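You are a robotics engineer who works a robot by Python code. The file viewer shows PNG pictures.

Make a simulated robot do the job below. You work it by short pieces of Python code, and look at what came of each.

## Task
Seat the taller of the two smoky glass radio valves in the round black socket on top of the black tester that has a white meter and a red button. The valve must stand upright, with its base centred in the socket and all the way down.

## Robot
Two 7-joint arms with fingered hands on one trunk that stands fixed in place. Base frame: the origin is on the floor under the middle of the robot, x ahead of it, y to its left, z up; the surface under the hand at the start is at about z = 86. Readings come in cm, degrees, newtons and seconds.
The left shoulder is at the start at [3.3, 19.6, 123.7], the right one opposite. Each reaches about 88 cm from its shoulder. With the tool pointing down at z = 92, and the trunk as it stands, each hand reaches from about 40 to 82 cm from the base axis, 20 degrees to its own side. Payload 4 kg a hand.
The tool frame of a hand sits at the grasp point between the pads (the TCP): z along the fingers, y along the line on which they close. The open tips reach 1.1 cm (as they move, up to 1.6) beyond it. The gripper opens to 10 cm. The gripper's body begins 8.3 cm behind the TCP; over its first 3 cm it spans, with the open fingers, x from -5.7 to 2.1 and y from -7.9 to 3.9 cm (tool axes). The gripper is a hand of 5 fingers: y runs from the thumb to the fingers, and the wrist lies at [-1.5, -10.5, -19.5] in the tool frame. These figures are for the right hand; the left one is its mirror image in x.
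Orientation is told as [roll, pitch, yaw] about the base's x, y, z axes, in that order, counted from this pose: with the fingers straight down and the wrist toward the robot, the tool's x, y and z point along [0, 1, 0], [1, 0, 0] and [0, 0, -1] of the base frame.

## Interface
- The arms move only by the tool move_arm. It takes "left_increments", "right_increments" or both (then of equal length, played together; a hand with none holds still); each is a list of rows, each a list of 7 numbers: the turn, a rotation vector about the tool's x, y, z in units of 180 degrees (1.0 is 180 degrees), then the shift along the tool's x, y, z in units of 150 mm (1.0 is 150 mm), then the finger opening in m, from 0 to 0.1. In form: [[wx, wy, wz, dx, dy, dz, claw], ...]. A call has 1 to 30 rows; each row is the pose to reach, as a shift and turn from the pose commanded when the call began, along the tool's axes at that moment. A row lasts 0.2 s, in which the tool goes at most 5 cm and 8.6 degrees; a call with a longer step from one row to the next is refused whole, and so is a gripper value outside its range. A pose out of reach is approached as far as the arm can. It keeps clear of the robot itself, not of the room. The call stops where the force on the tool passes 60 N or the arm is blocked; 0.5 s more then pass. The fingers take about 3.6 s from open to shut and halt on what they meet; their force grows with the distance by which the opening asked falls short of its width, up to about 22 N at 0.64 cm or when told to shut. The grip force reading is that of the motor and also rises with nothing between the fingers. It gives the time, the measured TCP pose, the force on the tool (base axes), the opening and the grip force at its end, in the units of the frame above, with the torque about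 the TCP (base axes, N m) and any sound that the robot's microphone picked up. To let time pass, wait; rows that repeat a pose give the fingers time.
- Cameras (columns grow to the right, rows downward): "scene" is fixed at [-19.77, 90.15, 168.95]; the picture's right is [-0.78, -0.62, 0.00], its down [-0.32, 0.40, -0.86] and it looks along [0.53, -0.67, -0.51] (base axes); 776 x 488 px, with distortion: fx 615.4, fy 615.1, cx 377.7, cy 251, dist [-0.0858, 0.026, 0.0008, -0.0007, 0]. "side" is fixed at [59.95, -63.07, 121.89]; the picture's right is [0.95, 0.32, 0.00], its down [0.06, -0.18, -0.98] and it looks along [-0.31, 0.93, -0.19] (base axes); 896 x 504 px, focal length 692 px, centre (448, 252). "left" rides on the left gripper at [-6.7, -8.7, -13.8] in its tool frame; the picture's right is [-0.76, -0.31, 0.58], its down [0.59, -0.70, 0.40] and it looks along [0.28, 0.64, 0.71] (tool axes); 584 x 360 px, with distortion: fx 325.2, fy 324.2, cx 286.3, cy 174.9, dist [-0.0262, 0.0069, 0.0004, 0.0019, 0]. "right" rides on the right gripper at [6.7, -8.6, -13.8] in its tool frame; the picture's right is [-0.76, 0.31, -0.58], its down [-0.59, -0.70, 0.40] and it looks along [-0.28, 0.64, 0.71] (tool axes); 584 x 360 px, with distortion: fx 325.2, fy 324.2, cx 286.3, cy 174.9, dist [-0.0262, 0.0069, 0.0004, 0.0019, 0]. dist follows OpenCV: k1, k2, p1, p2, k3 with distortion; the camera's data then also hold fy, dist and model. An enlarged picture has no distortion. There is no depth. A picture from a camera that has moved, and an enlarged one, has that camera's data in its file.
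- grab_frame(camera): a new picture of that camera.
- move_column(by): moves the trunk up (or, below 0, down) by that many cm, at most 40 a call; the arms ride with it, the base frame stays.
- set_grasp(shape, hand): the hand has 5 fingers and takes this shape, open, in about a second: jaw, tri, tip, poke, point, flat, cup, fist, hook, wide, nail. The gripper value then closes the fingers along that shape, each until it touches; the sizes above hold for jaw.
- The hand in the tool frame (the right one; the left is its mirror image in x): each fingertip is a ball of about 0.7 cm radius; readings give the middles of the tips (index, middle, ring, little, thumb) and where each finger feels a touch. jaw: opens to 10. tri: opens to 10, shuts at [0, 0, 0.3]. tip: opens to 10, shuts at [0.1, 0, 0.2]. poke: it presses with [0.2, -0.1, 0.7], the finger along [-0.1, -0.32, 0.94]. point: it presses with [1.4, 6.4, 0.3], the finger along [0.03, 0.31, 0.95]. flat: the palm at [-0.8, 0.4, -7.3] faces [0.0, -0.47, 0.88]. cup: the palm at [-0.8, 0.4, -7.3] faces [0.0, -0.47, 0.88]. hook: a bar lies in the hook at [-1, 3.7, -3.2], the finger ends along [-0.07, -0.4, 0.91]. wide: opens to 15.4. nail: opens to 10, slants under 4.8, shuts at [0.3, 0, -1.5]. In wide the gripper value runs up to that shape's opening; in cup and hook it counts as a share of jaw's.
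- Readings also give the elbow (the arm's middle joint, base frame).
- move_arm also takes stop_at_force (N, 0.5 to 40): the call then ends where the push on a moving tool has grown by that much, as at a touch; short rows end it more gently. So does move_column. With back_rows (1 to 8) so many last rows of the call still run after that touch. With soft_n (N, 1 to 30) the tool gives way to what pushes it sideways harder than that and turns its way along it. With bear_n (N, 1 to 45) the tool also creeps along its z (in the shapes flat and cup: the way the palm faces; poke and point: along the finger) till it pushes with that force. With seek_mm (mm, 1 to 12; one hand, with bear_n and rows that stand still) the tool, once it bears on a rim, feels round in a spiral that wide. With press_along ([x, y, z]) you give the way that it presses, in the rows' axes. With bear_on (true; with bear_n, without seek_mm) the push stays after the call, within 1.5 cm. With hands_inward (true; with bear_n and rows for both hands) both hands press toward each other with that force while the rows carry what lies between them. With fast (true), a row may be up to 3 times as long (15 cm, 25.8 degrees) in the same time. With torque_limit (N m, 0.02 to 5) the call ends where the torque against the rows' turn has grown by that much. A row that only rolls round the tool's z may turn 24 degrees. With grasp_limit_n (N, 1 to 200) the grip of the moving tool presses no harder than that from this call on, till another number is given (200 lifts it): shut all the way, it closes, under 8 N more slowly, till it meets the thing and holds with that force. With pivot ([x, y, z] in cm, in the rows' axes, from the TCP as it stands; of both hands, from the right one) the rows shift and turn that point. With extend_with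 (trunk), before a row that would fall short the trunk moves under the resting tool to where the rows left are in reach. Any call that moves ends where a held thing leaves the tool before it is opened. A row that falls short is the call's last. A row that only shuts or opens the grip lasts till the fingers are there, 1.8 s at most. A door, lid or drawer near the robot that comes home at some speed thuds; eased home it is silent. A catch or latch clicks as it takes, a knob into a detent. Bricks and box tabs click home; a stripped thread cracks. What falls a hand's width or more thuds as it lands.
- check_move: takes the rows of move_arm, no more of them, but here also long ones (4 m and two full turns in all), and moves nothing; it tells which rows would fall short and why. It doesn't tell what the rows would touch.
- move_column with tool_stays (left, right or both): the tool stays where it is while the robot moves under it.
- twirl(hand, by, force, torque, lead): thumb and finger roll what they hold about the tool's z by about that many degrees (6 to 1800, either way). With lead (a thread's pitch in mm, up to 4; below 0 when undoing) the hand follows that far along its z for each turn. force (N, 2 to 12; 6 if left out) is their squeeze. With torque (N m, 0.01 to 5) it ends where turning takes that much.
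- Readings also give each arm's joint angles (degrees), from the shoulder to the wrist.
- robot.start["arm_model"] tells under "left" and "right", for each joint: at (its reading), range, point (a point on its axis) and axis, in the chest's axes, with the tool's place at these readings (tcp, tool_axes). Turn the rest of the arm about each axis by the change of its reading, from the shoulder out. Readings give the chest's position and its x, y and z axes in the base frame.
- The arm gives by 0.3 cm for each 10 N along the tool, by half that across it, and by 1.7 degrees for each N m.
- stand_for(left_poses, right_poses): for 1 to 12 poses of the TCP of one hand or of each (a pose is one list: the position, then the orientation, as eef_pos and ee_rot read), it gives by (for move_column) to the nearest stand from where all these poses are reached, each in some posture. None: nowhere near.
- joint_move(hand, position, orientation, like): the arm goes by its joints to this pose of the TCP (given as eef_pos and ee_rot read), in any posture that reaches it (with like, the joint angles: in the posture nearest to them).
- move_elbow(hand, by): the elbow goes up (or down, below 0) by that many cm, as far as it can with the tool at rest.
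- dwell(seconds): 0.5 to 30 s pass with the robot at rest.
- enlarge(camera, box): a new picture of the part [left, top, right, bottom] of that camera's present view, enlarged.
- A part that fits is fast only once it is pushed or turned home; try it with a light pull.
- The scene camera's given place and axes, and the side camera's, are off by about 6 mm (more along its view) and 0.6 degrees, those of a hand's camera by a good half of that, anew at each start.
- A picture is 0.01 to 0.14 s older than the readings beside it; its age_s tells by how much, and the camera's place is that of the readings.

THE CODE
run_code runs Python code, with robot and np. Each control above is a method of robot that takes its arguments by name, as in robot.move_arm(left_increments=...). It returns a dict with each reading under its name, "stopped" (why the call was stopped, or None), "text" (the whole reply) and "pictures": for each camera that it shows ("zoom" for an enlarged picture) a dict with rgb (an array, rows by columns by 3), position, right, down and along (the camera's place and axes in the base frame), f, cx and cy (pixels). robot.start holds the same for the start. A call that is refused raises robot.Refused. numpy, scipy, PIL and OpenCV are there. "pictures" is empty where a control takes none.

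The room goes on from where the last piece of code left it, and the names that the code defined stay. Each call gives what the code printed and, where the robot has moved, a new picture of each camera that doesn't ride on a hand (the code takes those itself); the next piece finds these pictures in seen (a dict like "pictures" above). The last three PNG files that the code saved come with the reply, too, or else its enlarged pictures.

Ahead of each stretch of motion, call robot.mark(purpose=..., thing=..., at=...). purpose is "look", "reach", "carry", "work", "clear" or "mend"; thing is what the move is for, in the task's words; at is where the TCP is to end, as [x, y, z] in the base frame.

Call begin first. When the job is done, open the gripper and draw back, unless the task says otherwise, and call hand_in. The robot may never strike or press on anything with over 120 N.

Request:
begin()

```text
The code runs in /workdir/runs/start0.
t: 0.0
left_eef_pos: [48.22, 36.62, 121.4]
left_ee_rot: [0.0, 0.2, 0.0]
left_ft_force: [-0.2, 0.8, 0.1]
left_moment: [0.04, 0.0, -0.01]
left_finger_gap: 9.99
left_finger_force: 0.1
left_shape: jaw
left_fingertips: [[-0.55, 5.51, 0.02], [1.17, 5.66, 0.33], [2.75, 5.81, 0.01], [4.32, 5.31, -2.09], [-0.02, -5.76, 0.24]]
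left_joint angles: [61.4, 61.2, -15.7, 110.5, 67.4, -106.8, 26.7]
left_elbow: [19.78, 48.99, 117.42]
right_eef_pos: [56.86, -2.36, 125.72]
right_ee_rot: [0.0, -0.1, 0.1]
right_ft_force: [0.8, -0.4, -0.4]
right_moment: [-0.01, 0.0, 0.02]
right_finger_gap: 9.98
right_finger_force: 0.1
right_shape: jaw
right_fingertips: [[0.6, 5.49, 0.0], [-1.11, 5.69, 0.47], [-2.79, 5.65, -0.05], [-4.39, 5.32, -2.09], [0.01, -5.8, 0.26]]
right_joint angles: [103.7, 22.8, -68.7, 91.1, -113.7, 100.3, -118.3]
right_elbow: [35.19, -30.12, 131.24]
trunk travel left (down, up): [-43.4, 31.2]
chest position: [1.25, 0.09, 123.69]
chest axes: [[0.9991, 0.0002, -0.0428], [-0.0002, 1.0, -0.0001], [0.0428, 0.0001, 0.9991]]
at 0 s; pictures: scene, side
```

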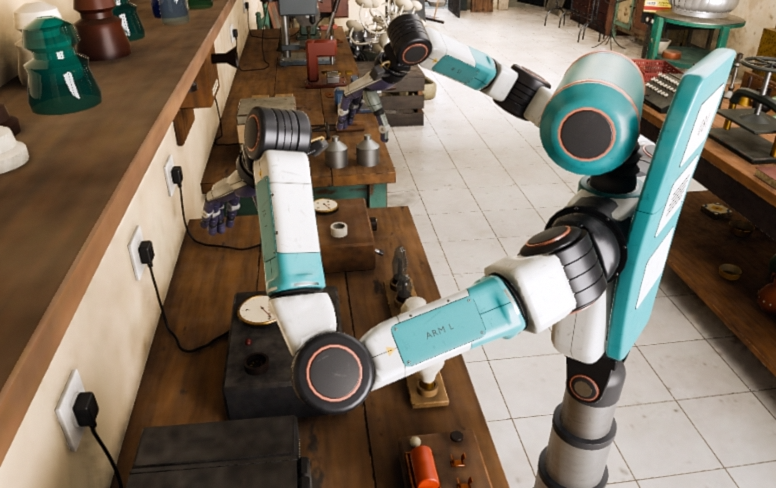

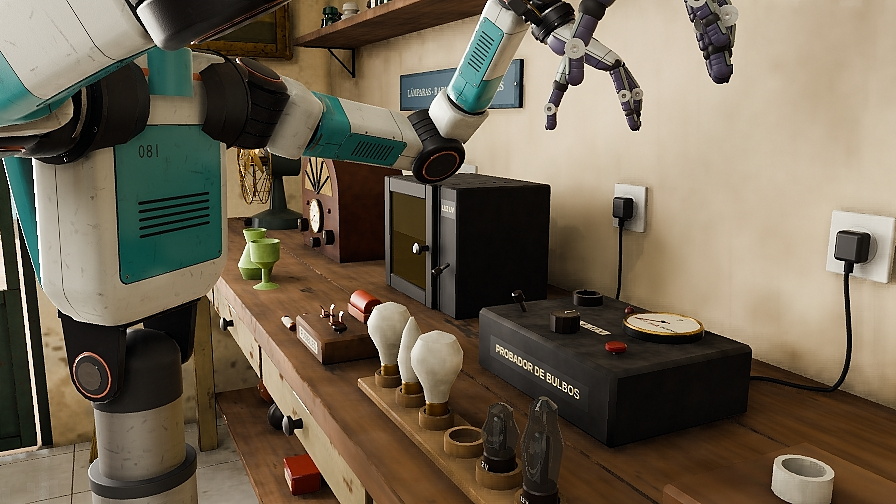

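```python
from PIL import Image
import cv2, json
def save(p,name):
    Image.fromarray(p['rgb']).save(name)
print(robot.start.keys())
for k,v in robot.start['pictures'].items():
    print(k,{a:b for a,b in v.items() if a!='rgb'})
print(robot.start['arm_model'])
L0=robot.grab_frame(camera='left'); R0=robot.grab_frame(camera='right')
print(L0['text']);print(R0['text'])
L0=L0['pictures']['left'];R0=R0['pictures']['right']
save(L0,'l0.png');save(R0,'r0.png')
z1=robot.enlarge(camera='side',box=[420,370,620,504]);print(z1['text']); z1=z1['pictures']['zoom'];save(z1,'z1.png')
print({a:b for a,b in z1.items() if a!='rgb'})
```

```text
dict_keys(['stopped', 'text', 't', 'left_eef_pos', 'left_ee_rot', 'left_ft_force', 'left_moment', 'left_finger_gap', 'left_finger_force', 'left_shape', 'left_fingertips', 'left_joint angles', 'left_elbow', 'right_eef_pos', 'right_ee_rot', 'right_ft_force', 'right_moment', 'right_finger_gap', 'right_finger_force', 'right_shape', 'right_fingertips', 'right_joint angles', 'right_elbow', 'trunk travel left (down, up)', 'chest position', 'chest axes', 'pictures', 'arm_model'])
scene {'position': array([-19.77,  90.15, 168.95]), 'right': array([-0.7839, -0.6209,  0.    ]), 'down': array([-0.3167,  0.3998, -0.8602]), 'along': array([ 0.5341, -0.6743, -0.51  ]), 'f': 615.4, 'cx': 377.7, 'cy': 251.0, 'fy': 615.1, 'dist': array([-0.0858,  0.026 ,  0.0008, -0.0007,  0.    ]), 'model': 'radial', 'age_s': 0.068}
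right {'position': array([ 48.3 ,   4.21, 139.26]), 'right': array([ 0.309 , -0.7565,  0.5764]), 'down': array([-0.7022, -0.5902, -0.3982]), 'along': array([ 0.6415, -0.2816, -0.7136]), 'f': 325.2, 'cx': 286.3, 'cy': 174.9, 'fy': 324.2, 'dist': array([-0.0262,  0.0069,  0.0004,  0.0019,  0.    ]), 'model': 'radial', 'age_s': 0.055}
left {'position': array([ 39.49,  29.88, 135.27]), 'right': array([-0.3051, -0.7584, -0.5759]), 'down': array([-0.704 ,  0.5869, -0.3999]), 'along': array([ 0.6413,  0.2834, -0.713 ]), 'f': 325.2, 'cx': 286.3, 'cy': 174.9, 'fy': 324.2, 'dist': array([-0.0262,  0.0069,  0.0004,  0.0019,  0.    ]), 'model': 'radial', 'age_s': 0.052}
side {'position': array([ 59.95, -63.07, 121.89]), 'right': array([0.9487, 0.3163, 0.    ]), 'down': array([ 0.0599, -0.1797, -0.9819]), 'along': array([-0.3106,  0.9315, -0.1894]), 'f': 692.4, 'cx': 448.0, 'cy': 252.0, 'age_s': 0.083}
{'left': {'at': [61.42, 61.25, -15.68, 110.5, 67.38, -106.78, 26.67], 'range': [[-66.0, 170.0], [-23.0, 147.0], [-147.0, 147.0], [2.0, 144.0], [-164.0, 164.0], [-115.0, 115.0], [-172.0, 172.0]], 'point': [[1.95, 12.51, 0.03], [1.95, 19.6, 0.03], [6.3, 28.63, -2.34], [18.48, 49.3, -5.63], [25.24, 47.31, 2.27], [35.54, 38.07, 18.78], [39.03, 38.07, 14.53]], 'axis': [[0.0, -1.0, -0.0001], [0.478, -0.0001, 0.8784], [-0.4225, -0.8767, 0.2298], [0.6122, -0.4631, -0.641], [-0.478, 0.429, -0.7665], [-0.346, -0.894, -0.2846], [-0.635, -0.0002, 0.7725]], 'slides': [False, False, False, False, False, False, False], 'tcp': [46.88, 36.57, -0.26], 'tool_axes': [[-0.0009, 1.0, -0.0005], [0.9991, 0.0009, 0.0422], [0.0422, -0.0005, -0.9991]]}, 'right': {'at': [103.74, 22.76, -68.68, 91.08, -113.72, 100.27, -118.33], 'range': [[-66.0, 170.0], [-23.0, 147.0], [-147.0, 147.0], [2.0, 144.0], [-164.0, 164.0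], [-115.0, 115.0], [-172.0, 172.0]], 'point': [[1.95, -12.54, 0.03], [1.95, -19.63, 0.03], [11.17, -23.62, 2.28], [33.49, -30.3, 8.89], [38.73, -22.64, 13.99], [44.04, -3.99, 23.36], [47.53, -3.98, 19.11]], 'axis': [[0.0, -1.0, -0.0001], [0.238, 0.0001, -0.9713], [0.8957, -0.3869, 0.2194], [-0.3583, -0.3353, 0.8713], [0.2465, 0.8662, 0.4347], [-0.6803, 0.4742, -0.5589], [0.6352, 0.0011, -0.7723]], 'slides': [False, False, False, False, False, False, False], 'tcp': [55.37, -2.46, 4.33], 'tool_axes': [[-0.001, 1.0, 0.0006], [0.9991, 0.0009, 0.0425], [0.0425, 0.0006, -0.9991]]}}
taken
taken
3.76 times; it has an f, cx and cy of its own
{'position': array([ 59.95, -63.07, 121.89]), 'right': array([0.9487, 0.3163, 0.    ]), 'down': array([ 0.0599, -0.1797, -0.9819]), 'along': array([-0.3106,  0.9315, -0.1894]), 'f': 2604.1, 'cx': 177.2, 'cy': -443.8, 'age_s': 0.083}
at 0 s; pictures: l0.png, r0.png, z1.png
```

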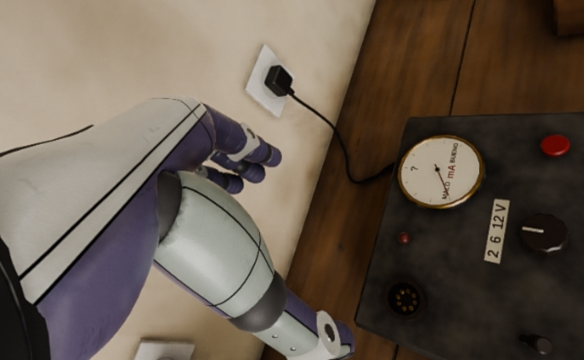

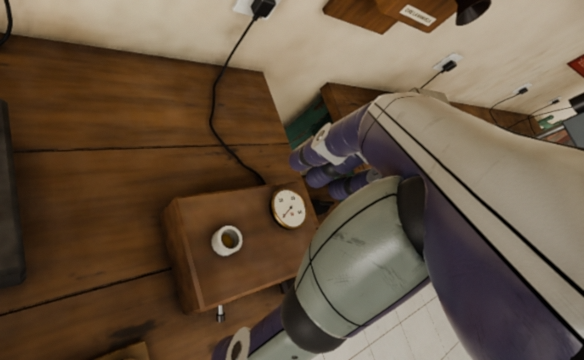

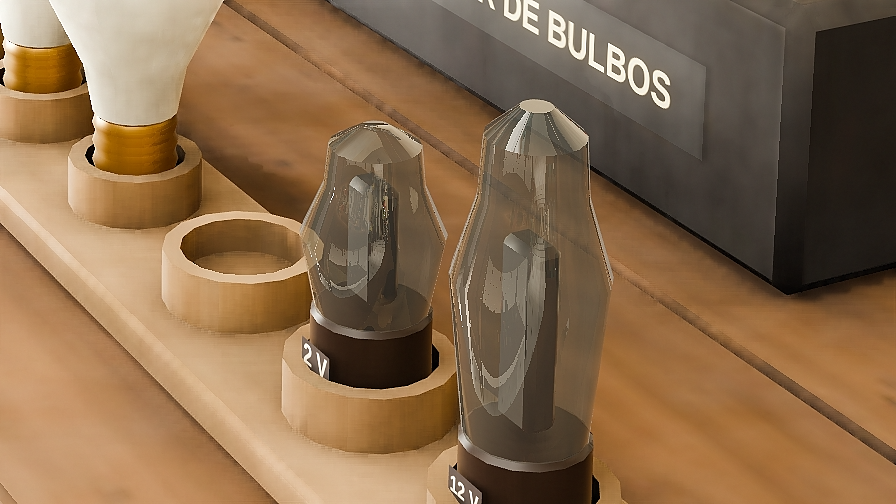

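```python
def zoom(cam,box,name=None):
    z=robot.enlarge(camera=cam,box=box)['pictures']['zoom']
    if name: save(z,name)
    return z
z2=zoom('side',[520,265,670,350],'z2.png')
z3=zoom('left',[360,265,460,330],'z3.png')
z4=zoom('scene',[340,235,470,325],'z4.png')
for z in (z2,z3,z4): print(z['rgb'].shape,{a:b for a,b in z.items() if a!='rgb'})
```

```text
(504, 896, 3) {'position': array([ 59.95, -63.07, 121.89]), 'right': array([0.9487, 0.3163, 0.    ]), 'down': array([ 0.0599, -0.1797, -0.9819]), 'along': array([-0.3106,  0.9315, -0.1894]), 'f': 4105.3, 'cx': -423.6, 'cy': -77.1, 'age_s': 0.083}
(359, 584, 3) {'position': array([ 39.49,  29.88, 135.27]), 'right': array([-0.3051, -0.7584, -0.5759]), 'down': array([-0.704 ,  0.5869, -0.3999]), 'along': array([ 0.6413,  0.2834, -0.713 ]), 'f': 1759.3, 'cx': -381.0, 'cy': -490.1, 'age_s': 0.052}
(487, 776, 3) {'position': array([-19.77,  90.15, 168.95]), 'right': array([-0.7839, -0.6209,  0.    ]), 'down': array([-0.3167,  0.3998, -0.8602]), 'along': array([ 0.5341, -0.6743, -0.51  ]), 'f': 3320.4, 'cx': 239.9, 'cy': 86.7, 'age_s': 0.068}
at 0 s; pictures: z2.png, z3.png, z4.png
```

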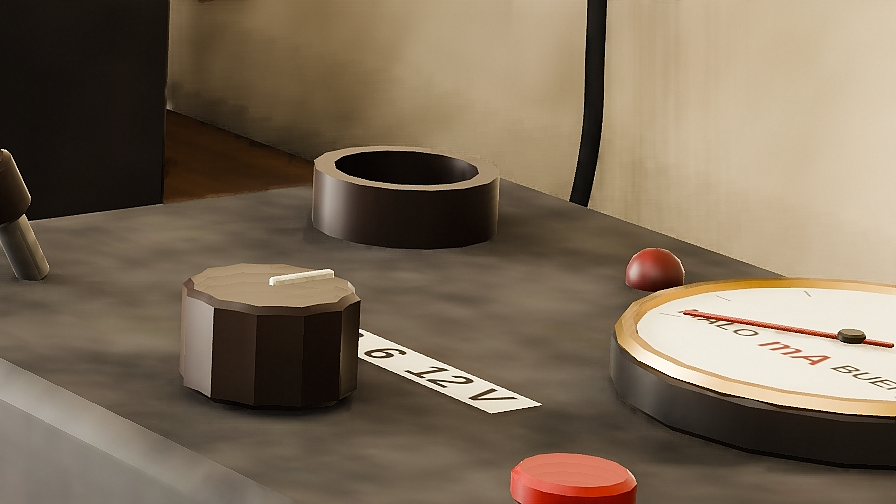

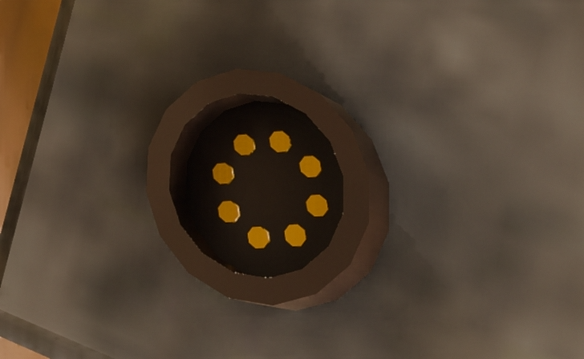

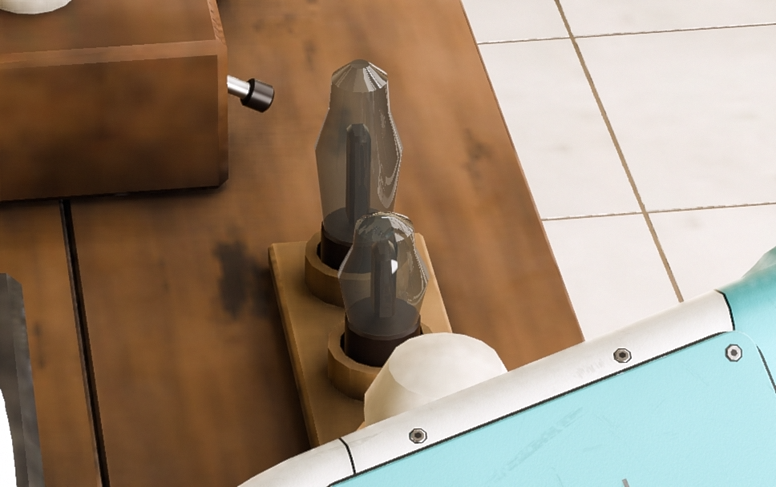

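```python
def ray(p,u,v):
    fx=p['f'];fy=p.get('fy',fx)
    if 'dist' in p and p['dist'] is not None:
        K=np.array([[fx,0,p['cx']],[0,fy,p['cy']],[0,0,1.]])
        x,y=cv2.undistortPoints(np.array([[[u,v]]],float),K,np.array(p['dist'],float))[0,0]
    else: x=(u-p['cx'])/fx;y=(v-p['cy'])/fy
    d=x*np.array(p['right'])+y*np.array(p['down'])+np.array(p['along'])
    return np.array(p['position'],float),d/np.linalg.norm(d)
def proj(p,P):
    q=np.array(P,float)-p['position']
    c=np.stack([q@p['right'],q@p['down'],q@p['along']],-1)
    x=c[...,0]/c[...,2];y=c[...,1]/c[...,2]
    if 'dist' in p and p['dist'] is not None:
        k1,k2,p1,p2,k3=p['dist'];r2=x*x+y*y;s=1+k1*r2+k2*r2**2+k3*r2**3
        x,y=x*s+2*p1*x*y+p2*(r2+2*x*x),y*s+p1*(r2+2*y*y)+2*p2*x*y
    return np.stack([p['f']*x+p['cx'],p.get('fy',p['f'])*y+p['cy']],-1)
def tri(*rs):
    A=np.zeros((3,3));b=np.zeros(3)
    for o,d in rs:
        M=np.eye(3)-np.outer(d,d);A+=M;b+=M@o
    P=np.linalg.solve(A,b)
    return P.round(2),[round(float(np.linalg.norm(np.cross(P-o,d))),2) for o,d in rs]
def atz(r,z):
    o,d=r;return (o+d*(z-o[2])/d[2]).round(2)
print('tall top',tri(ray(z1,537,105),ray(z4,360,62)))
print('short top',tri(ray(z1,375,123),ray(z4,384,212)))
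print('socket top',tri(ray(z2,406,165),ray(z3,257,186)))
S0=robot.start['pictures']
print('button',tri(ray(z2,574,470),ray(L0,555,145),))
print('meter',tri(ray(z2,851,334),ray(L0,437,170),ray(S0['scene'],257,309)))
z5=zoom('scene',[215,280,345,420],'z5.png')
z6=zoom('side',[340,280,640,504],'z6.png')
z7=zoom('scene',[380,360,480,430],'z7.png')
```

```text
tall top (array([50.51, -7.42, 98.64]), [0.52, 0.52])
short top (array([45.61, -2.63, 95.57]), [0.55, 0.55])
socket top (array([48.46, 38.2 , 96.58]), [0.38, 0.38])
button (array([54.44, 16.19, 96.22]), [0.31, 0.31])
meter (array([59.71, 27.12, 96.64]), [0.76, 0.33, 0.86])
at 0 s; pictures: z5.png, z6.png, z7.png
```

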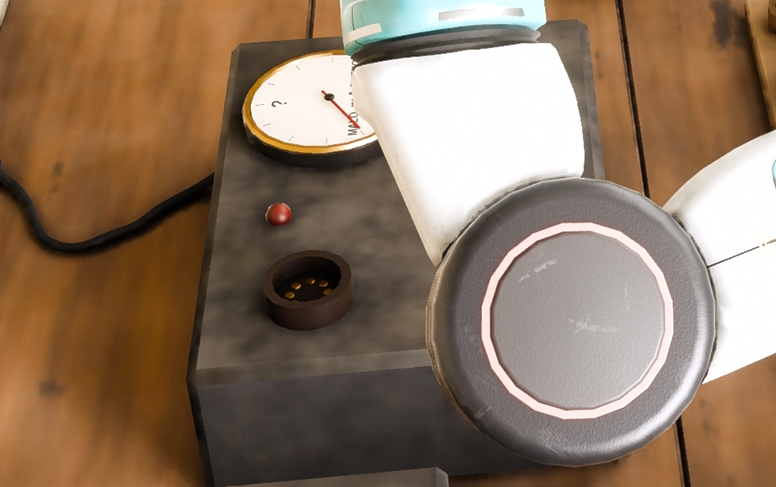

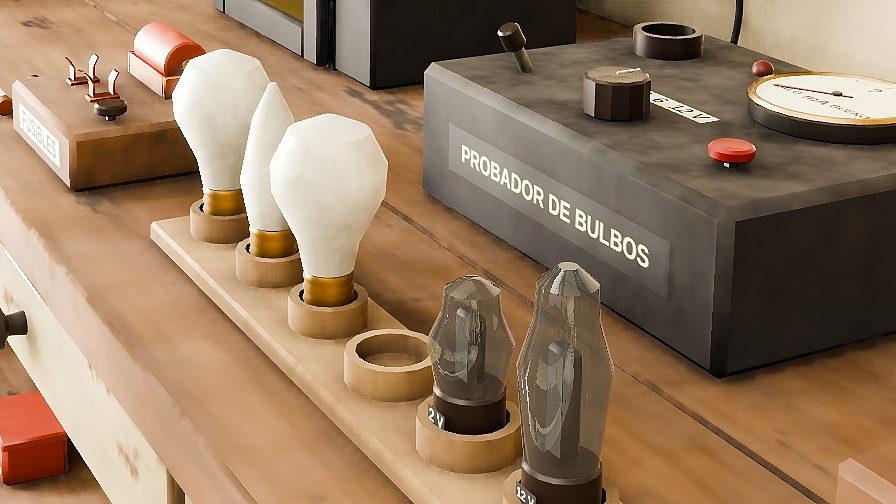

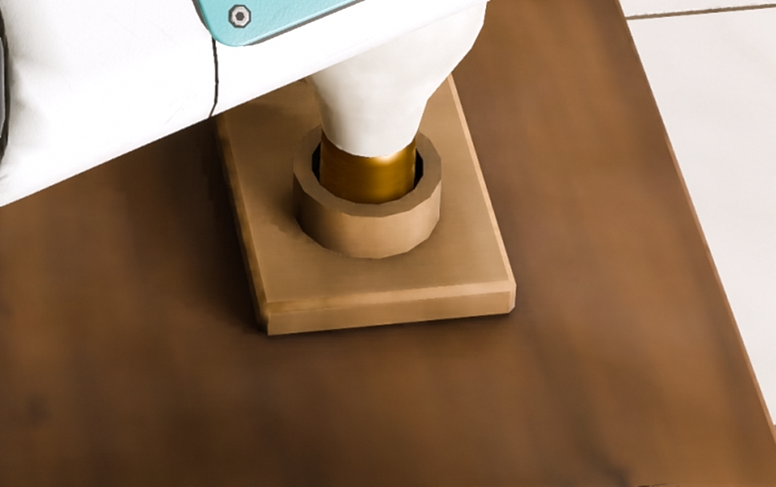

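```python
h1=zoom('side',[500,0,760,146],'h1.png')
h2=zoom('scene',[180,160,310,250],'h2.png')
h3=zoom('scene',[305,60,435,150],'h3.png')
from scipy.spatial.transform import Rotation as Rot
R_0=np.array([[0,1,0],[1,0,0],[0,0,-1.]]).T
def Rtool(rpy): return Rot.from_euler('xyz',rpy,degrees=True).as_matrix()@R_0
def tips(r,h): return np.array(r[h+'_eef_pos'])+np.array(r[h+'_fingertips'])@Rtool(r[h+'_ee_rot']).T
def overlay(p,pts,name,rad=0.7,col=(0,255,0)):
    im=p['rgb'].copy()
    for P in pts:
        uv=proj(p,P);d=(P-p['position'])@p['along']
        cv2.circle(im,(int(round(uv[0])),int(round(uv[1]))),max(1,int(round(rad*p['f']/d))),col,1)
    Image.fromarray(im).save(name)
T=np.vstack([tips(robot.start,'left'),tips(robot.start,'right')])
overlay(h1,T,'h1.png');overlay(h2,T,'h2.png');overlay(h3,T,'h3.png')
for h in (h1,h2,h3): print(proj(h,T).round(1).tolist())
```

```text
[[464.4, 421.7], [470.6, 429.4], [477.2, 421.1], [469.8, 369.1], [182.8, 425.6], [750.0, 240.4], [761.6, 256.7], [765.4, 227.8], [759.9, 123.7], [259.0, 260.6]]
[[311.8, 362.3], [265.0, 391.3], [218.2, 400.5], [175.7, 362.9], [557.7, 492.0], [915.5, -166.0], [940.6, -167.1], [968.8, -190.9], [1000.4, -249.6], [1155.5, -99.3]]
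[[-357.1, 895.9], [-403.6, 924.7], [-450.0, 933.8], [-492.2, 896.5], [-113.0, 1024.6], [242.0, 371.6], [267.0, 370.5], [295.0, 346.9], [326.3, 288.7], [480.2, 437.7]]
at 0 s; pictures: h1.png, h2.png, h3.png
```

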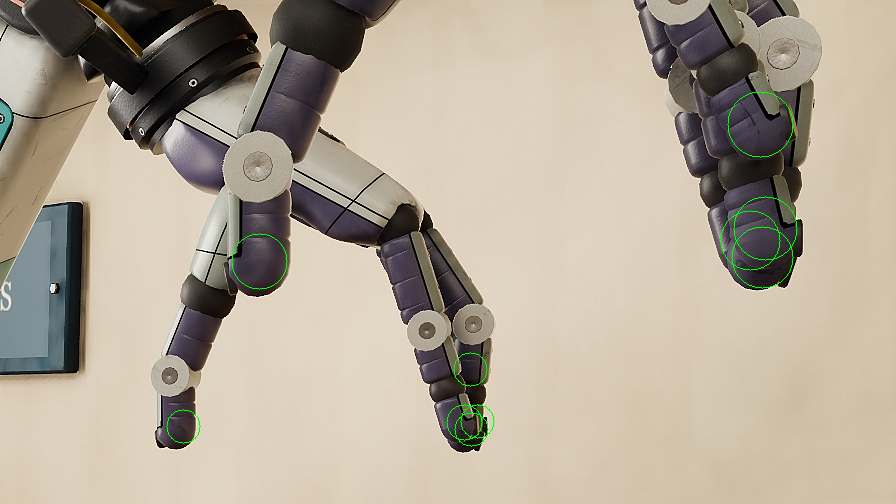

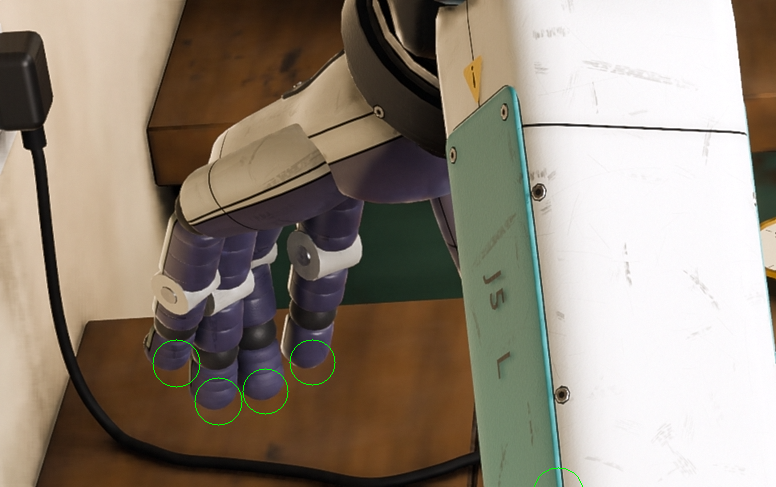

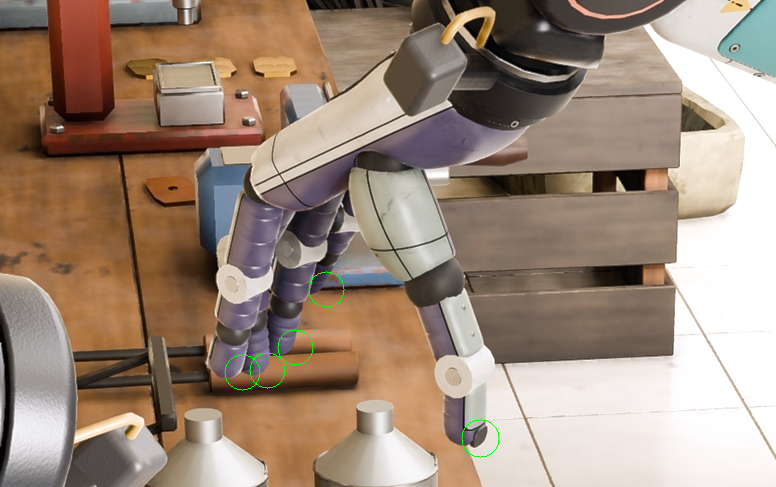

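```python
a1=zoom('left',[385,110,584,250],'a1.png')
a2=zoom('side',[590,300,760,396],'a2.png')
a3=zoom('right',[150,170,330,330],'a3.png')
```

```text
at 0 s; pictures: a1.png, a2.png, a3.png
```

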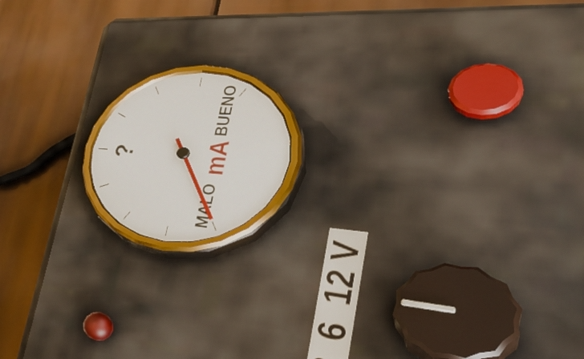

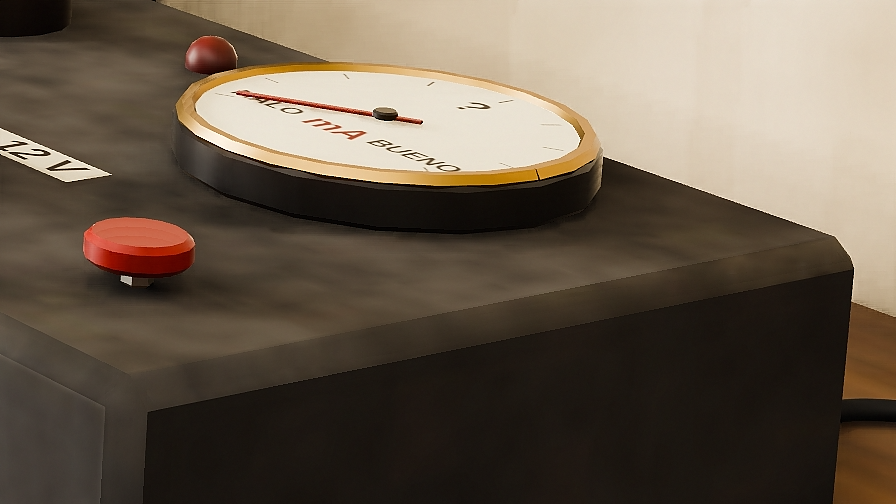

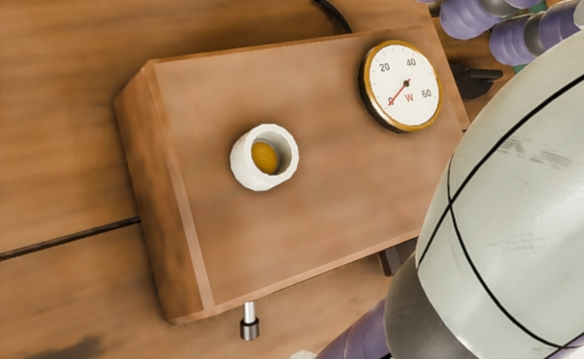

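```python
a4=zoom('scene',[295,185,425,275],'a4.png')
a5=zoom('side',[650,400,896,504],'a5.png')
a6=zoom('scene',[370,240,440,300],'a6.png')
```

```text
at 0 s; pictures: a4.png, a5.png, a6.png
```

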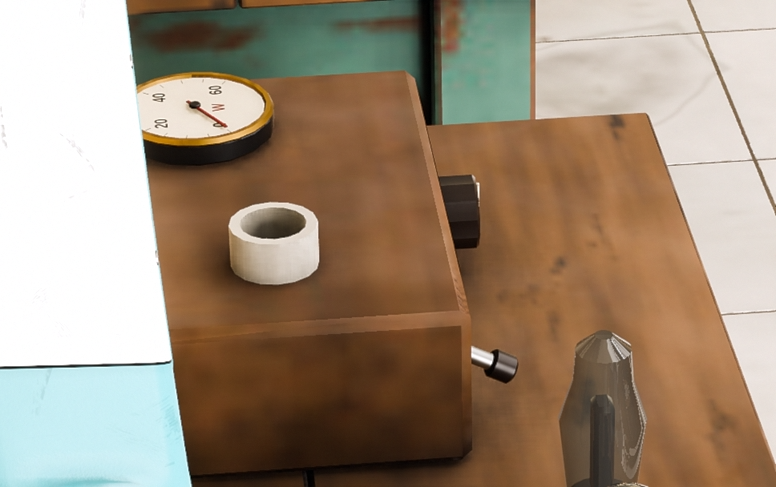

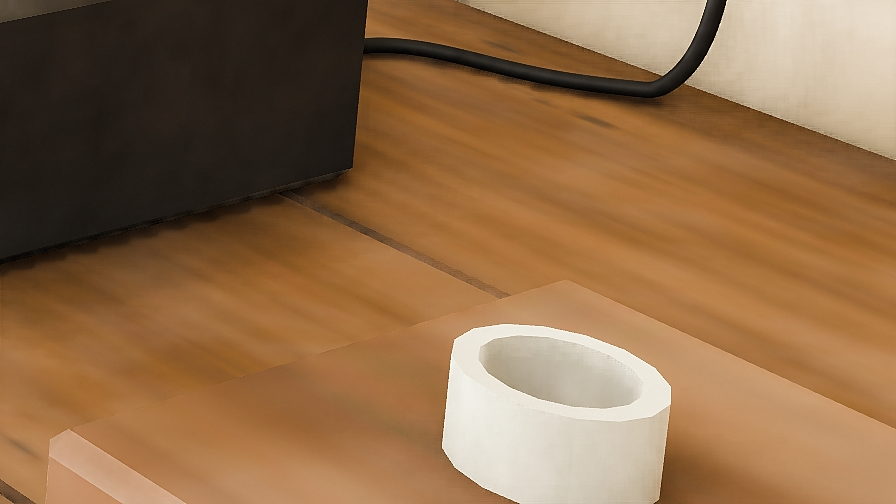

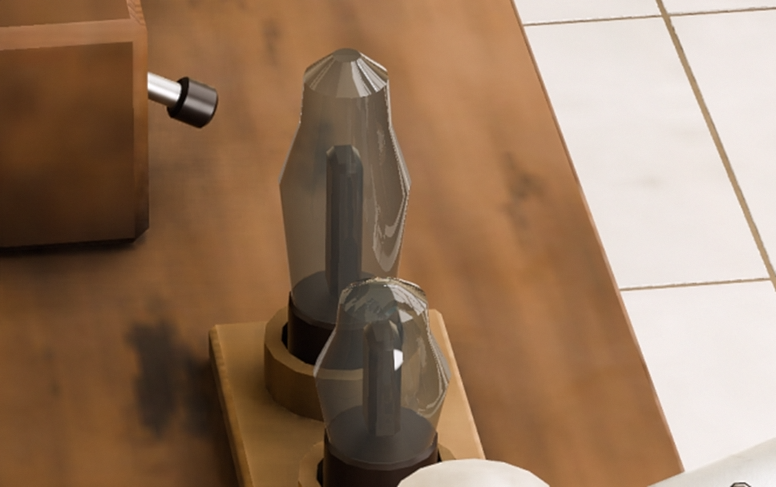

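```python
from scipy.optimize import least_squares
CAMS=['scene','side','left','right']
def corr(p,c):
    q=dict(p);B=np.array([p['right'],p['down'],p['along']]).T
    q['position']=np.array(p['position'])+B@c[:3]
    B2=B@Rot.from_rotvec(np.radians(c[3:])).as_matrix()
    q['right'],q['down'],q['along']=B2.T
    return q
obs=[] # name, cam, pic, u, v, sigma px
def ob(n,c,p,u,v,s=1.5): obs.append((n,c,p,u,v,s))
known={}
for n,i in (('Lth',4),('Lmid',1),('Lind',0),('Lring',2),('Llit',3),('Rth',9),('Rmid',6),('Rind',5)): known[n]=(T[i],0.08)
ob('Lth','side',h1,178,431,2);ob('Lmid','side',h1,465,435,2);ob('Rth','side',h1,259,266,2);ob('Rmid','side',h1,758,258,3)
ob('Lind','scene',h2,308,346,3);ob('Lmid','scene',h2,261,377,3);ob('Lring','scene',h2,214,386,3);ob('Llit','scene',h2,172,348,3)
ob('Rind','scene',h3,228,360,3);ob('Rth','scene',h3,463,427,3)
ob('tall','side',z1,537,105);ob('tall','scene',a6,346,55)
ob('short','side',z1,375,125);ob('short','scene',a6,384,284,4)
ob('sock','side',z2,406,167);ob('sock','left',z3,257,186);ob('sock','scene',z5,307,279)
ob('hub','side',a2,385,111);ob('hub','left',a1,182,153);ob('hub','scene',z5,329,96)
ob('lamp','side',a2,211,62);ob('lamp','left',a1,98,326);ob('lamp','scene',z5,279,215)
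ob('btn','side',a2,139,234);ob('btn','left',a1,486,88)
ob('lab1','side',a2,111,174);ob('lab1','left',a1,331,228)
ob('lab2','side',a2,67,181);ob('lab2','left',a1,368,232)
ob('wring','side',a5,561,372);ob('wring','scene',a4,273,222);ob('wring','right',a3,271,153)
ob('hub2','scene',a4,194,104);ob('hub2','right',a3,406,83)
ob('tog','scene',a4,502,367);ob('tog','right',a3,249,328)
ob('bc1','side',a5,565,281,3);ob('bc1','right',a3,155,62,2)
ob('bc2','side',a5,72,429,3);ob('bc2','right',a3,215,305,2);ob('bc2','scene',a4,459,311,2)
ob('tc','side',a2,833,236,3);ob('tc','left',a1,112,22,2);ob('tc','scene',z5,241,43,2)
def BA():
    names=sorted({o[0] for o in obs});idx={n:i for i,n in enumerate(names)}
    P0=[]
    for n in names:
        P0.append(known[n][0] if n in known else tri(*[ray(o[2],o[3],o[4]) for o in obs if o[0]==n])[0])
    sig=np.array([[.4,.4,.7,.4,.4,.4]]*2+[[.22,.22,.35,.22,.22,.22]]*2)
    def res(x):
        C=x[:24].reshape(4,6);P=x[24:].reshape(-1,3);r=[]
        for n,c,p,u,v,s in obs: r+=list((proj(corr(p,C[CAMS.index(c)]),P[idx[n]])-[u,v])/s)
        for n in names:
            if n in known: r+=list((P[idx[n]]-known[n][0])/known[n][1])
        return np.r_[r,(C/sig).ravel()]
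    s=least_squares(res,np.r_[np.zeros(24),np.ravel(P0)])
    cov=np.linalg.inv(s.jac.T@s.jac);sd=np.sqrt(np.diag(cov))[24:].reshape(-1,3)
    C=dict(zip(CAMS,s.x[:24].reshape(4,6)));P=dict(zip(names,s.x[24:].reshape(-1,3)))
    for c in C: print(c,C[c].round(2))
    for n in names:
        if n not in known: print(n,P[n].round(2),sd[idx[n]].round(2))
    r=s.fun[:2*len(obs)].reshape(-1,2)
    print('rms',np.sqrt((r**2).mean()),[(o[0],o[1],e.round(1).tolist()) for o,e in zip(obs,r) if abs(e).max()>1.5])
    return C,P
C,P=BA()
def cp(p,c): return corr(p,C[c])
sd=cp(S0['side'],'side');sc=cp(S0['scene'],'scene')
print('wall',atz(ray(cp(a5,'side'),460,2),86),atz(ray(cp(a5,'side'),895,160),86),atz(ray(sc,130,425),86))
print('tester foot',atz(ray(cp(z6,'side'),720,378),86),atz(ray(cp(z6,'side'),423,190),86))
print('oven foot',atz(ray(sd,455,319),86),atz(ray(sd,386,288),86))
print('oven top',tri(ray(sd,455,189),ray(sc,297,416)),tri(ray(sd,550,185),ray(sc,144,428)))
```

```text
scene [-0.07  0.16 -0.92 -0.21  0.24  0.16]
side [-0.1   0.05  0.15  0.12  0.22 -0.15]
left [ 0.01  0.28 -0.27 -0.2   0.06  0.09]
right [ 0.11 -0.03  0.11  0.02  0.1  -0.04]
bc1 [71.98  0.65 94.06] [0.15 0.21 0.17]
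bc2 [ 60.75 -10.61  94.13] [0.13 0.18 0.15]
btn [54.32 16.29 96.24] [0.1  0.14 0.11]
hub [59.28 26.88 96.57] [0.11 0.12 0.11]
hub2 [ 82.21 -16.54  95.57] [0.32 0.32 0.3 ]
lab1 [53.05 24.16 95.15] [0.11 0.13 0.11]
lab2 [52.1  23.2  95.16] [0.11 0.13 0.11]
lamp [54.71 34.92 95.25] [0.11 0.12 0.11]
short [45.14 -2.14 95.2 ] [0.12 0.19 0.14]
sock [48.33 38.45 96.58] [0.11 0.11 0.11]
tall [50.12 -7.05 98.35] [0.11 0.16 0.12]
tc [69.33 25.02 95.04] [0.13 0.14 0.13]
tog [ 62.12 -15.57  88.28] [0.19 0.25 0.24]
wring [70.25 -8.86 96.19] [0.13 0.16 0.14]
rms 0.23305512968453562 []
wall [75.6  45.38 86.  ] [87.94 32.98 86.  ] [63.11 57.36 86.  ]
tester foot [54.71 10.76 86.  ] [33.5  31.87 86.  ]
oven foot [22.84 53.59 86.  ] [ 1.46 71.42 86.  ]
oven top (array([ 23.22,  52.29, 110.01]), [0.11, 0.11]) (array([ 37.35,  66.11, 109.9 ]), [0.03, 0.03])
at 0 s; pictures: none, as the robot has not moved
```

```python
V=P['tall'].copy();SK=P['sock'].copy()
def prof(p,u,v,ax):
    o,d=ray(p,u,v);t=((ax[:2]-o[:2])@d[:2])/(d[:2]@d[:2]);Q=o+t*d
    n=np.array([d[1],-d[0]]);n/=np.linalg.norm(n)
    return round(float((Q[:2]-ax[:2])@n),2),round(float(Q[2]),2)
z1c=cp(z1,'side')
for uv in [(483,133),(589,143),(479,183),(591,194),(450,272),(613,282),(458,428),(593,446)]: print(uv,prof(z1c,*uv,V))
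print('short')
for uv in [(311,305),(432,318),(283,353),(462,368),(282,410)]: print(uv,prof(z1c,*uv,P['short']))
z2c=cp(z2,'side')
for uv in [(314,163),(499,171),(334,164),(479,171),(312,222),(497,230)]: print(uv,prof(z2c,*uv,SK))
def rows_for(r,pts,gaps,rots=None,h='left'):
    p0=np.array(r[h+'_eef_pos']);R=Rtool(r[h+'_ee_rot']);out=[]
    for i,(p,g) in enumerate(zip(pts,gaps)):
        w=np.zeros(3) if rots is None else Rot.from_matrix(R.T@rots[i]).as_rotvec()/np.pi
        out.append([float(x) for x in np.r_[w,R.T@(np.array(p)-p0)/15,g/100]])
    return out
from scipy.special import comb
def bez(ctrl,n,ease=True):
    ctrl=np.array(ctrl,float);k=len(ctrl)-1;t=np.linspace(0,1,600)
    B=sum(comb(k,i)*(t**i*(1-t)**(k-i))[:,None]*ctrl[i] for i in range(k+1))
    s=np.r_[0,np.cumsum(np.linalg.norm(np.diff(B,axis=0),axis=1))]
    u=np.arange(1,n+1)/n
    if ease: u=(1-np.cos(np.pi*u))/2
    return np.stack([np.interp(u*s[-1],s,B[:,j]) for j in range(3)],1),u
r=robot.start
p0=np.array(r['left_eef_pos'])
pts,u=bez([p0,[49,24,108],[50.1,-5,108],[50.1,-7.2,101]],18)
print(pts.round(1),np.linalg.norm(np.diff(np.vstack([p0,pts]),axis=0),axis=1).max())
allp=list(pts)+[[50.1,-7.2,93.9],[50.1,-7.2,99],[50,2,106],[48.3,38.3,106],[48.3,38.3,101.5]]
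c=robot.check_move(left_increments=rows_for(r,allp,[7]*len(allp)));print(c)
```

```text
(483, 133) (-1.21, 97.6)
(589, 143) (1.2, 97.52)
(479, 183) (-1.27, 96.37)
(591, 194) (1.28, 96.28)
(450, 272) (-1.89, 94.14)
(613, 282) (1.85, 94.17)
(458, 428) (-1.61, 90.21)
(593, 446) (1.53, 90.01)
short
(311, 305) (-1.57, 90.22)
(432, 318) (1.55, 90.0)
(283, 353) (-2.27, 88.87)
(462, 368) (2.35, 88.67)
(282, 410) (-2.28, 87.26)
(314, 163) (-2.27, 96.59)
(499, 171) (2.28, 96.63)
(334, 164) (-1.77, 96.58)
(479, 171) (1.79, 96.6)
(312, 222) (-2.26, 95.05)
(497, 230) (2.3, 95.11)
[[ 4.820e+01  3.640e+01  1.211e+02]
 [ 4.830e+01  3.560e+01  1.204e+02]
 [ 4.840e+01  3.420e+01  1.192e+02]
 [ 4.850e+01  3.230e+01  1.177e+02]
 [ 4.860e+01  2.970e+01  1.160e+02]
 [ 4.880e+01  2.660e+01  1.144e+02]
 [ 4.890e+01  2.310e+01  1.128e+02]
 [ 4.910e+01  1.920e+01  1.114e+02]
 [ 4.930e+01  1.510e+01  1.101e+02]
 [ 4.940e+01  1.100e+01  1.089e+02]
 [ 4.960e+01  7.000e+00  1.078e+02]
 [ 4.970e+01  3.300e+00  1.067e+02]
 [ 4.990e+01 -1.000e-01  1.057e+02]
 [ 5.000e+01 -2.900e+00  1.046e+02]
 [ 5.000e+01 -5.100e+00  1.034e+02]
 [ 5.010e+01 -6.500e+00  1.023e+02]
 [ 5.010e+01 -7.100e+00  1.013e+02]
 [ 5.010e+01 -7.200e+00  1.010e+02]] 4.2727210822244155
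{'stopped': None, 'text': 'every row is in reach\nleft fingertips at the last pose, as now bent (base frame): [[53.8, 37.7, 101.6], [54.0, 39.4, 101.2], [54.1, 41.1, 101.6], [53.6, 42.6, 103.7], [42.5, 38.2, 101.3]]', 'every row is in reach': '', 'left fingertips at the last pose, as now bent (base frame)': [[53.8, 37.7, 101.6], [54.0, 39.4, 101.2], [54.1, 41.1, 101.6], [53.6, 42.6, 103.7], [42.5, 38.2, 101.3]], 'pictures': {}}
at 0 s; pictures: scene, side
```

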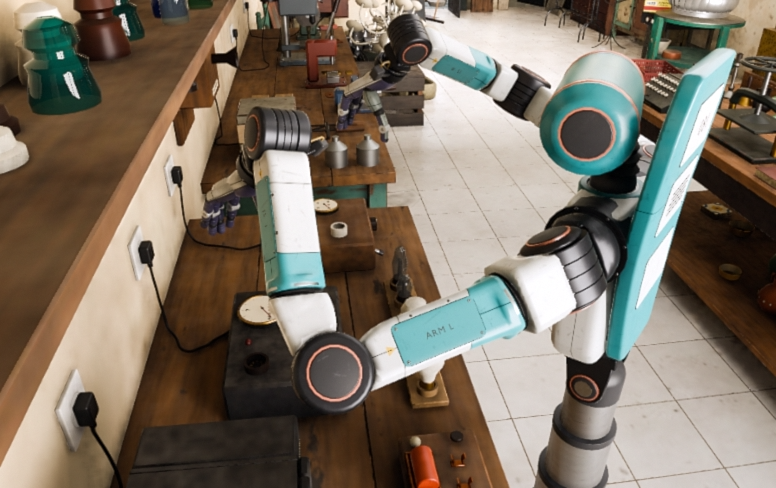

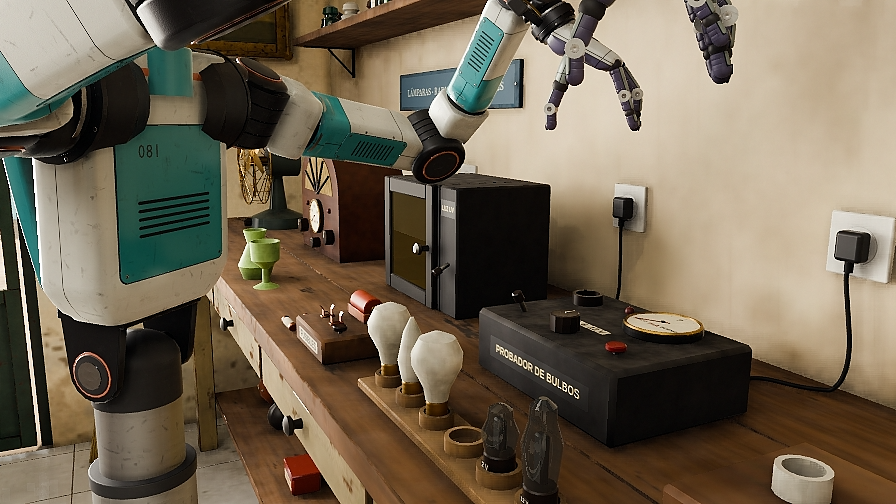

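```python
np.set_printoptions(suppress=True,linewidth=160)
AM=robot.start['arm_model']['left']
def fk(q,r):
    Rc=np.array(r['chest axes']).T;pc=np.array(r['chest position'])
    R=np.eye(3);t=np.zeros(3);ps=[];axs=[]
    for i in range(7):
        p=np.array(AM['point'][i]);a=np.array(AM['axis'][i]);a=a/np.linalg.norm(a)
        ps.append(Rc@(R@p+t)+pc);axs.append(Rc@R@a)
        Ri=Rot.from_rotvec(a*np.radians(q[i]-AM['at'][i])).as_matrix()
        t=t+R@(p-Ri@p);R=R@Ri
    return Rc@(R@np.array(AM['tcp'])+t)+pc,Rc@R@np.array(AM['tool_axes']).T,np.array(ps),np.array(axs)
def ovend(p):
    e1=np.array([14.13,13.82]);e1/=np.linalg.norm(e1);e2=np.array([-e1[1],e1[0]])
    d=p[:2]-[23.2,52.3];a=d@e1;b=d@e2
    return np.linalg.norm([max(-2.5-a,0,a-20),max(-b,0,b-32),max(p[2]-110,0)])
def sim(r,pts):
    q=np.array(r['left_joint angles'],float);Rt=Rtool([0,0,0])
    for p in pts:
        for it in range(30):
            x,R,ps,ax=fk(q,r)
            e=np.r_[np.array(p)-x,20*Rot.from_matrix(Rt@R.T).as_rotvec()]
            J=np.vstack([np.cross(ax,x-ps).T,20*ax.T])
            q+=np.degrees(np.linalg.pinv(J)@e)*0.3
        dd=min(ovend(ps[3]+(ps[5]-ps[3])*s) for s in np.linspace(0,1,11))
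        print(np.round(p,1),'elbow',ps[3].round(1),'oven',round(dd,1),q.round(0))
pts,u=bez([p0,[48.7,18,119],[50.1,-3,106],[50.1,-7.3,101]],19)
back,_=bez([[50.1,-7.3,98],[50.1,-7.3,108],[50,10,107],[48.3,38.2,105]],10)
sim(r,list(pts)+[[50.1,-7.3,93.9]]+list(back)+[[48.3,38.2,101.7]])
print(np.linalg.norm(np.diff(np.vstack([p0,pts]),axis=0),axis=1).max())
```

```text
[ 48.2  36.3 121.4] elbow [ 19.7  49.2 117.2] oven 7.5 [  62.   61.  -16.  111.   67. -107.   27.]
[ 48.3  35.3 121.2] elbow [ 20.2  48.9 117.1] oven 7.3 [  62.   60.  -17.  112.   67. -107.   28.]
[ 48.3  33.7 120.9] elbow [ 21.   48.4 116.8] oven 7.2 [  63.   58.  -18.  113.   66. -108.   31.]
[ 48.4  31.5 120.5] elbow [ 22.1  47.6 116.5] oven 7.2 [  64.   56.  -20.  115.   64. -109.   34.]
[ 48.5  28.9 119.9] elbow [ 23.5  46.5 116.1] oven 7.6 [  64.   53.  -22.  117.   63. -111.   37.]
[ 48.6  25.8 119. ] elbow [ 25.   45.1 115.5] oven 8.6 [  65.   50.  -25.  119.   61. -112.   41.]
[ 48.7  22.4 117.9] elbow [ 26.7  43.3 114.9] oven 10.2 [  66.   46.  -29.  121.   58. -113.   45.]
[ 48.9  18.8 116.5] elbow [ 28.4  41.2 114.2] oven 12.4 [  66.   41.  -32.  122.   54. -114.   50.]
[ 49.1  15.1 115. ] elbow [ 29.9  38.9 113.4] oven 14.9 [  67.   37.  -37.  123.   51. -115.   53.]
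[ 49.2  11.5 113.3] elbow [ 31.2  36.4 112.5] oven 17.4 [  66.   32.  -41.  122.   47. -115.   57.]
[ 49.4   7.9 111.4] elbow [ 32.3  33.8 111.7] oven 20.0 [  66.   28.  -45.  121.   43. -115.   59.]
[ 49.6   4.5 109.6] elbow [ 33.   31.4 110.9] oven 22.4 [  66.   24.  -49.  119.   39. -114.   62.]
[ 49.7   1.5 107.7] elbow [ 33.4  29.2 110.1] oven 24.5 [  65.   20.  -53.  117.   35. -113.   64.]
[ 49.9  -1.2 106. ] elbow [ 33.7  27.2 109.4] oven 26.4 [  64.   17.  -56.  114.   32. -112.   65.]
[ 50.   -3.4 104.4] elbow [ 33.7  25.5 108.8] oven 27.9 [  64.   14.  -58.  112.   30. -111.   66.]
[ 50.   -5.2 103. ] elbow [ 33.7  24.2 108.3] oven 29.1 [  63.   12.  -60.  109.   28. -109.   67.]
[ 50.1  -6.4 102. ] elbow [ 33.6  23.3 107.9] oven 29.9 [  63.   10.  -62.  108.   27. -108.   68.]
[ 50.1  -7.1 101.2] elbow [ 33.6  22.8 107.7] oven 30.3 [  62.   10.  -63.  107.   26. -107.   68.]
[ 50.1  -7.3 101. ] elbow [ 33.5  22.6 107.6] oven 30.4 [  62.    9.  -63.  106.   26. -107.   69.]
[50.1 -7.3 93.9] elbow [ 31.6  23.7 104.5] oven 28.7 [ 56.  11. -68. 104.  20. -99.  70.]
[50.1 -7.2 99.2] elbow [ 33.   23.  106.7] oven 29.9 [  61.   10.  -64.  106.   24. -105.   69.]
[ 50.1  -5.7 102.3] elbow [ 33.6  23.9 108. ] oven 29.4 [  63.   11.  -61.  109.   27. -108.   68.]
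[ 50.  -1. 105.] elbow [ 33.3  27.6 108.9] oven 25.9 [  64.   18.  -57.  114.   32. -111.   65.]
[ 49.8   5.8 106.1] elbow [ 31.3  33.4 109.2] oven 19.8 [  62.   27.  -51.  120.   37. -110.   61.]
[ 49.5  13.5 106.3] elbow [ 27.4  39.8 109.6] oven 12.3 [  58.   39.  -44.  125.   42. -105.   56.]
[ 49.2  21.1 106.1] elbow [ 22.1  45.4 110.8] oven 5.2 [ 52.  52. -37. 126.  48. -97.  50.]
[ 48.9  28.  105.7] elbow [ 16.8  49.5 112.9] oven 5.0 [ 46.  63. -31. 124.  55. -87.  44.]
[ 48.6  33.5 105.3] elbow [ 12.7  51.8 115.6] oven 7.7 [ 39.  72. -26. 121.  60. -78.  38.]
[ 48.4  37.  105.1] elbow [ 10.3  52.9 117.7] oven 10.0 [ 35.  77. -24. 118.  64. -72.  34.]
[ 48.3  38.2 105. ] elbow [  9.6  53.2 118.6] oven 10.7 [ 34.  79. -24. 117.  66. -70.  33.]
[ 48.3  38.2 101.7] elbow [  9.1  53.2 118.2] oven 9.8 [ 30.  79. -25. 116.  63. -65.  34.]
4.05469231987539
at 0 s; pictures: none, as the robot has not moved
```

```python
robot.mark(purpose='reach',thing='the taller smoky glass radio valve',at=[50.1,-7.3,93.9])
r=robot.set_grasp(shape='tri',hand='left');print(r['text'])
p0=np.array(r['left_eef_pos'])
pts,u=bez([p0,[48.7,20,116.5],[50.1,-4,105.5],[50.1,-7.25,101]],19)
gaps=10-(10-6.5)*np.minimum(1,np.arange(1,20)/12)
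r=robot.move_arm(left_increments=rows_for(r,pts,gaps));print(r['text'])
print(r['pictures'].keys())
L1=robot.grab_frame(camera='left')['pictures']['left'];save(L1,'l1.png')
```

```text
t: 0.9
left_eef_pos: [48.22, 36.62, 121.41]
left_ee_rot: [0.0, 0.2, 0.0]
left_ft_force: [-0.7, -1.2, -0.8]
left_moment: [0.0, 0.05, -0.01]
left_finger_gap: 9.99
left_finger_force: 0.0
left_shape: tri
left_fingertips: [[-0.78, 5.49, 0.02], [0.89, 5.7, 0.4], [2.35, -1.56, -3.53], [3.48, -1.3, -4.24], [-0.02, -5.76, 0.24]]
left_joint angles: [61.4, 61.3, -15.7, 110.5, 67.4, -106.8, 26.7]
left_elbow: [19.78, 48.99, 117.42]
right_eef_pos: [56.86, -2.36, 125.72]
right_ee_rot: [0.0, -0.1, 0.1]
right_ft_force: [-0.1, 0.2, 0.7]
right_moment: [0.02, 0.0, 0.03]
right_finger_gap: 9.98
right_finger_force: 0.0
right_shape: jaw
right_fingertips: [[0.6, 5.49, 0.0], [-1.11, 5.69, 0.47], [-2.79, 5.65, -0.05], [-4.39, 5.32, -2.09], [0.01, -5.8, 0.26]]
right_joint angles: [103.7, 22.8, -68.7, 91.1, -113.7, 100.3, -118.3]
right_elbow: [35.19, -30.12, 131.24]
trunk travel left (down, up): [-43.4, 31.2]
chest position: [1.26, 0.08, 123.69]
chest axes: [[0.9991, 0.0001, -0.0427], [-0.0001, 1.0, -0.0001], [0.0427, 0.0001, 0.9991]]
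t: 5.1
left_eef_pos: [50.15, -7.24, 100.91]
left_ee_rot: [0.0, 0.2, 0.0]
left_ft_force: [0.4, 0.3, -0.7]
left_moment: [0.02, 0.01, -0.01]
left_finger_gap: 6.65
left_finger_force: 0.1
left_shape: tri
left_fingertips: [[-0.88, 4.06, 0.47], [0.95, 3.89, 0.38], [2.29, -1.73, -4.1], [3.28, -1.59, -4.89], [-0.02, -4.0, 0.31]]
left_joint angles: [72.4, 13.6, -73.9, 106.6, 36.1, -101.3, 78.8]
left_elbow: [35.58, 24.9, 112.77]
right_eef_pos: [56.9, -2.41, 125.73]
right_ee_rot: [0.0, 0.0, 0.1]
right_ft_force: [-0.7, -0.3, 0.5]
right_moment: [0.01, 0.01, 0.03]
right_finger_gap: 9.98
right_finger_force: 0.1
right_shape: jaw
right_fingertips: [[0.6, 5.49, 0.0], [-1.11, 5.69, 0.47], [-2.79, 5.65, -0.05], [-4.39, 5.32, -2.09], [0.01, -5.8, 0.26]]
right_joint angles: [103.8, 22.7, -68.7, 91.0, -113.7, 100.3, -118.4]
right_elbow: [35.19, -30.12, 131.24]
left joints allow a turn about the tool's z of: [180.0, -110.0]
trunk travel left (down, up): [-43.4, 31.2]
chest position: [1.33, 0.01, 123.65]
chest axes: [[0.9991, 0.0001, -0.043], [-0.0001, 1.0, 0.0], [0.043, 0.0, 0.9991]]
dict_keys([])
at 5 s; pictures: scene, side, l1.png
```

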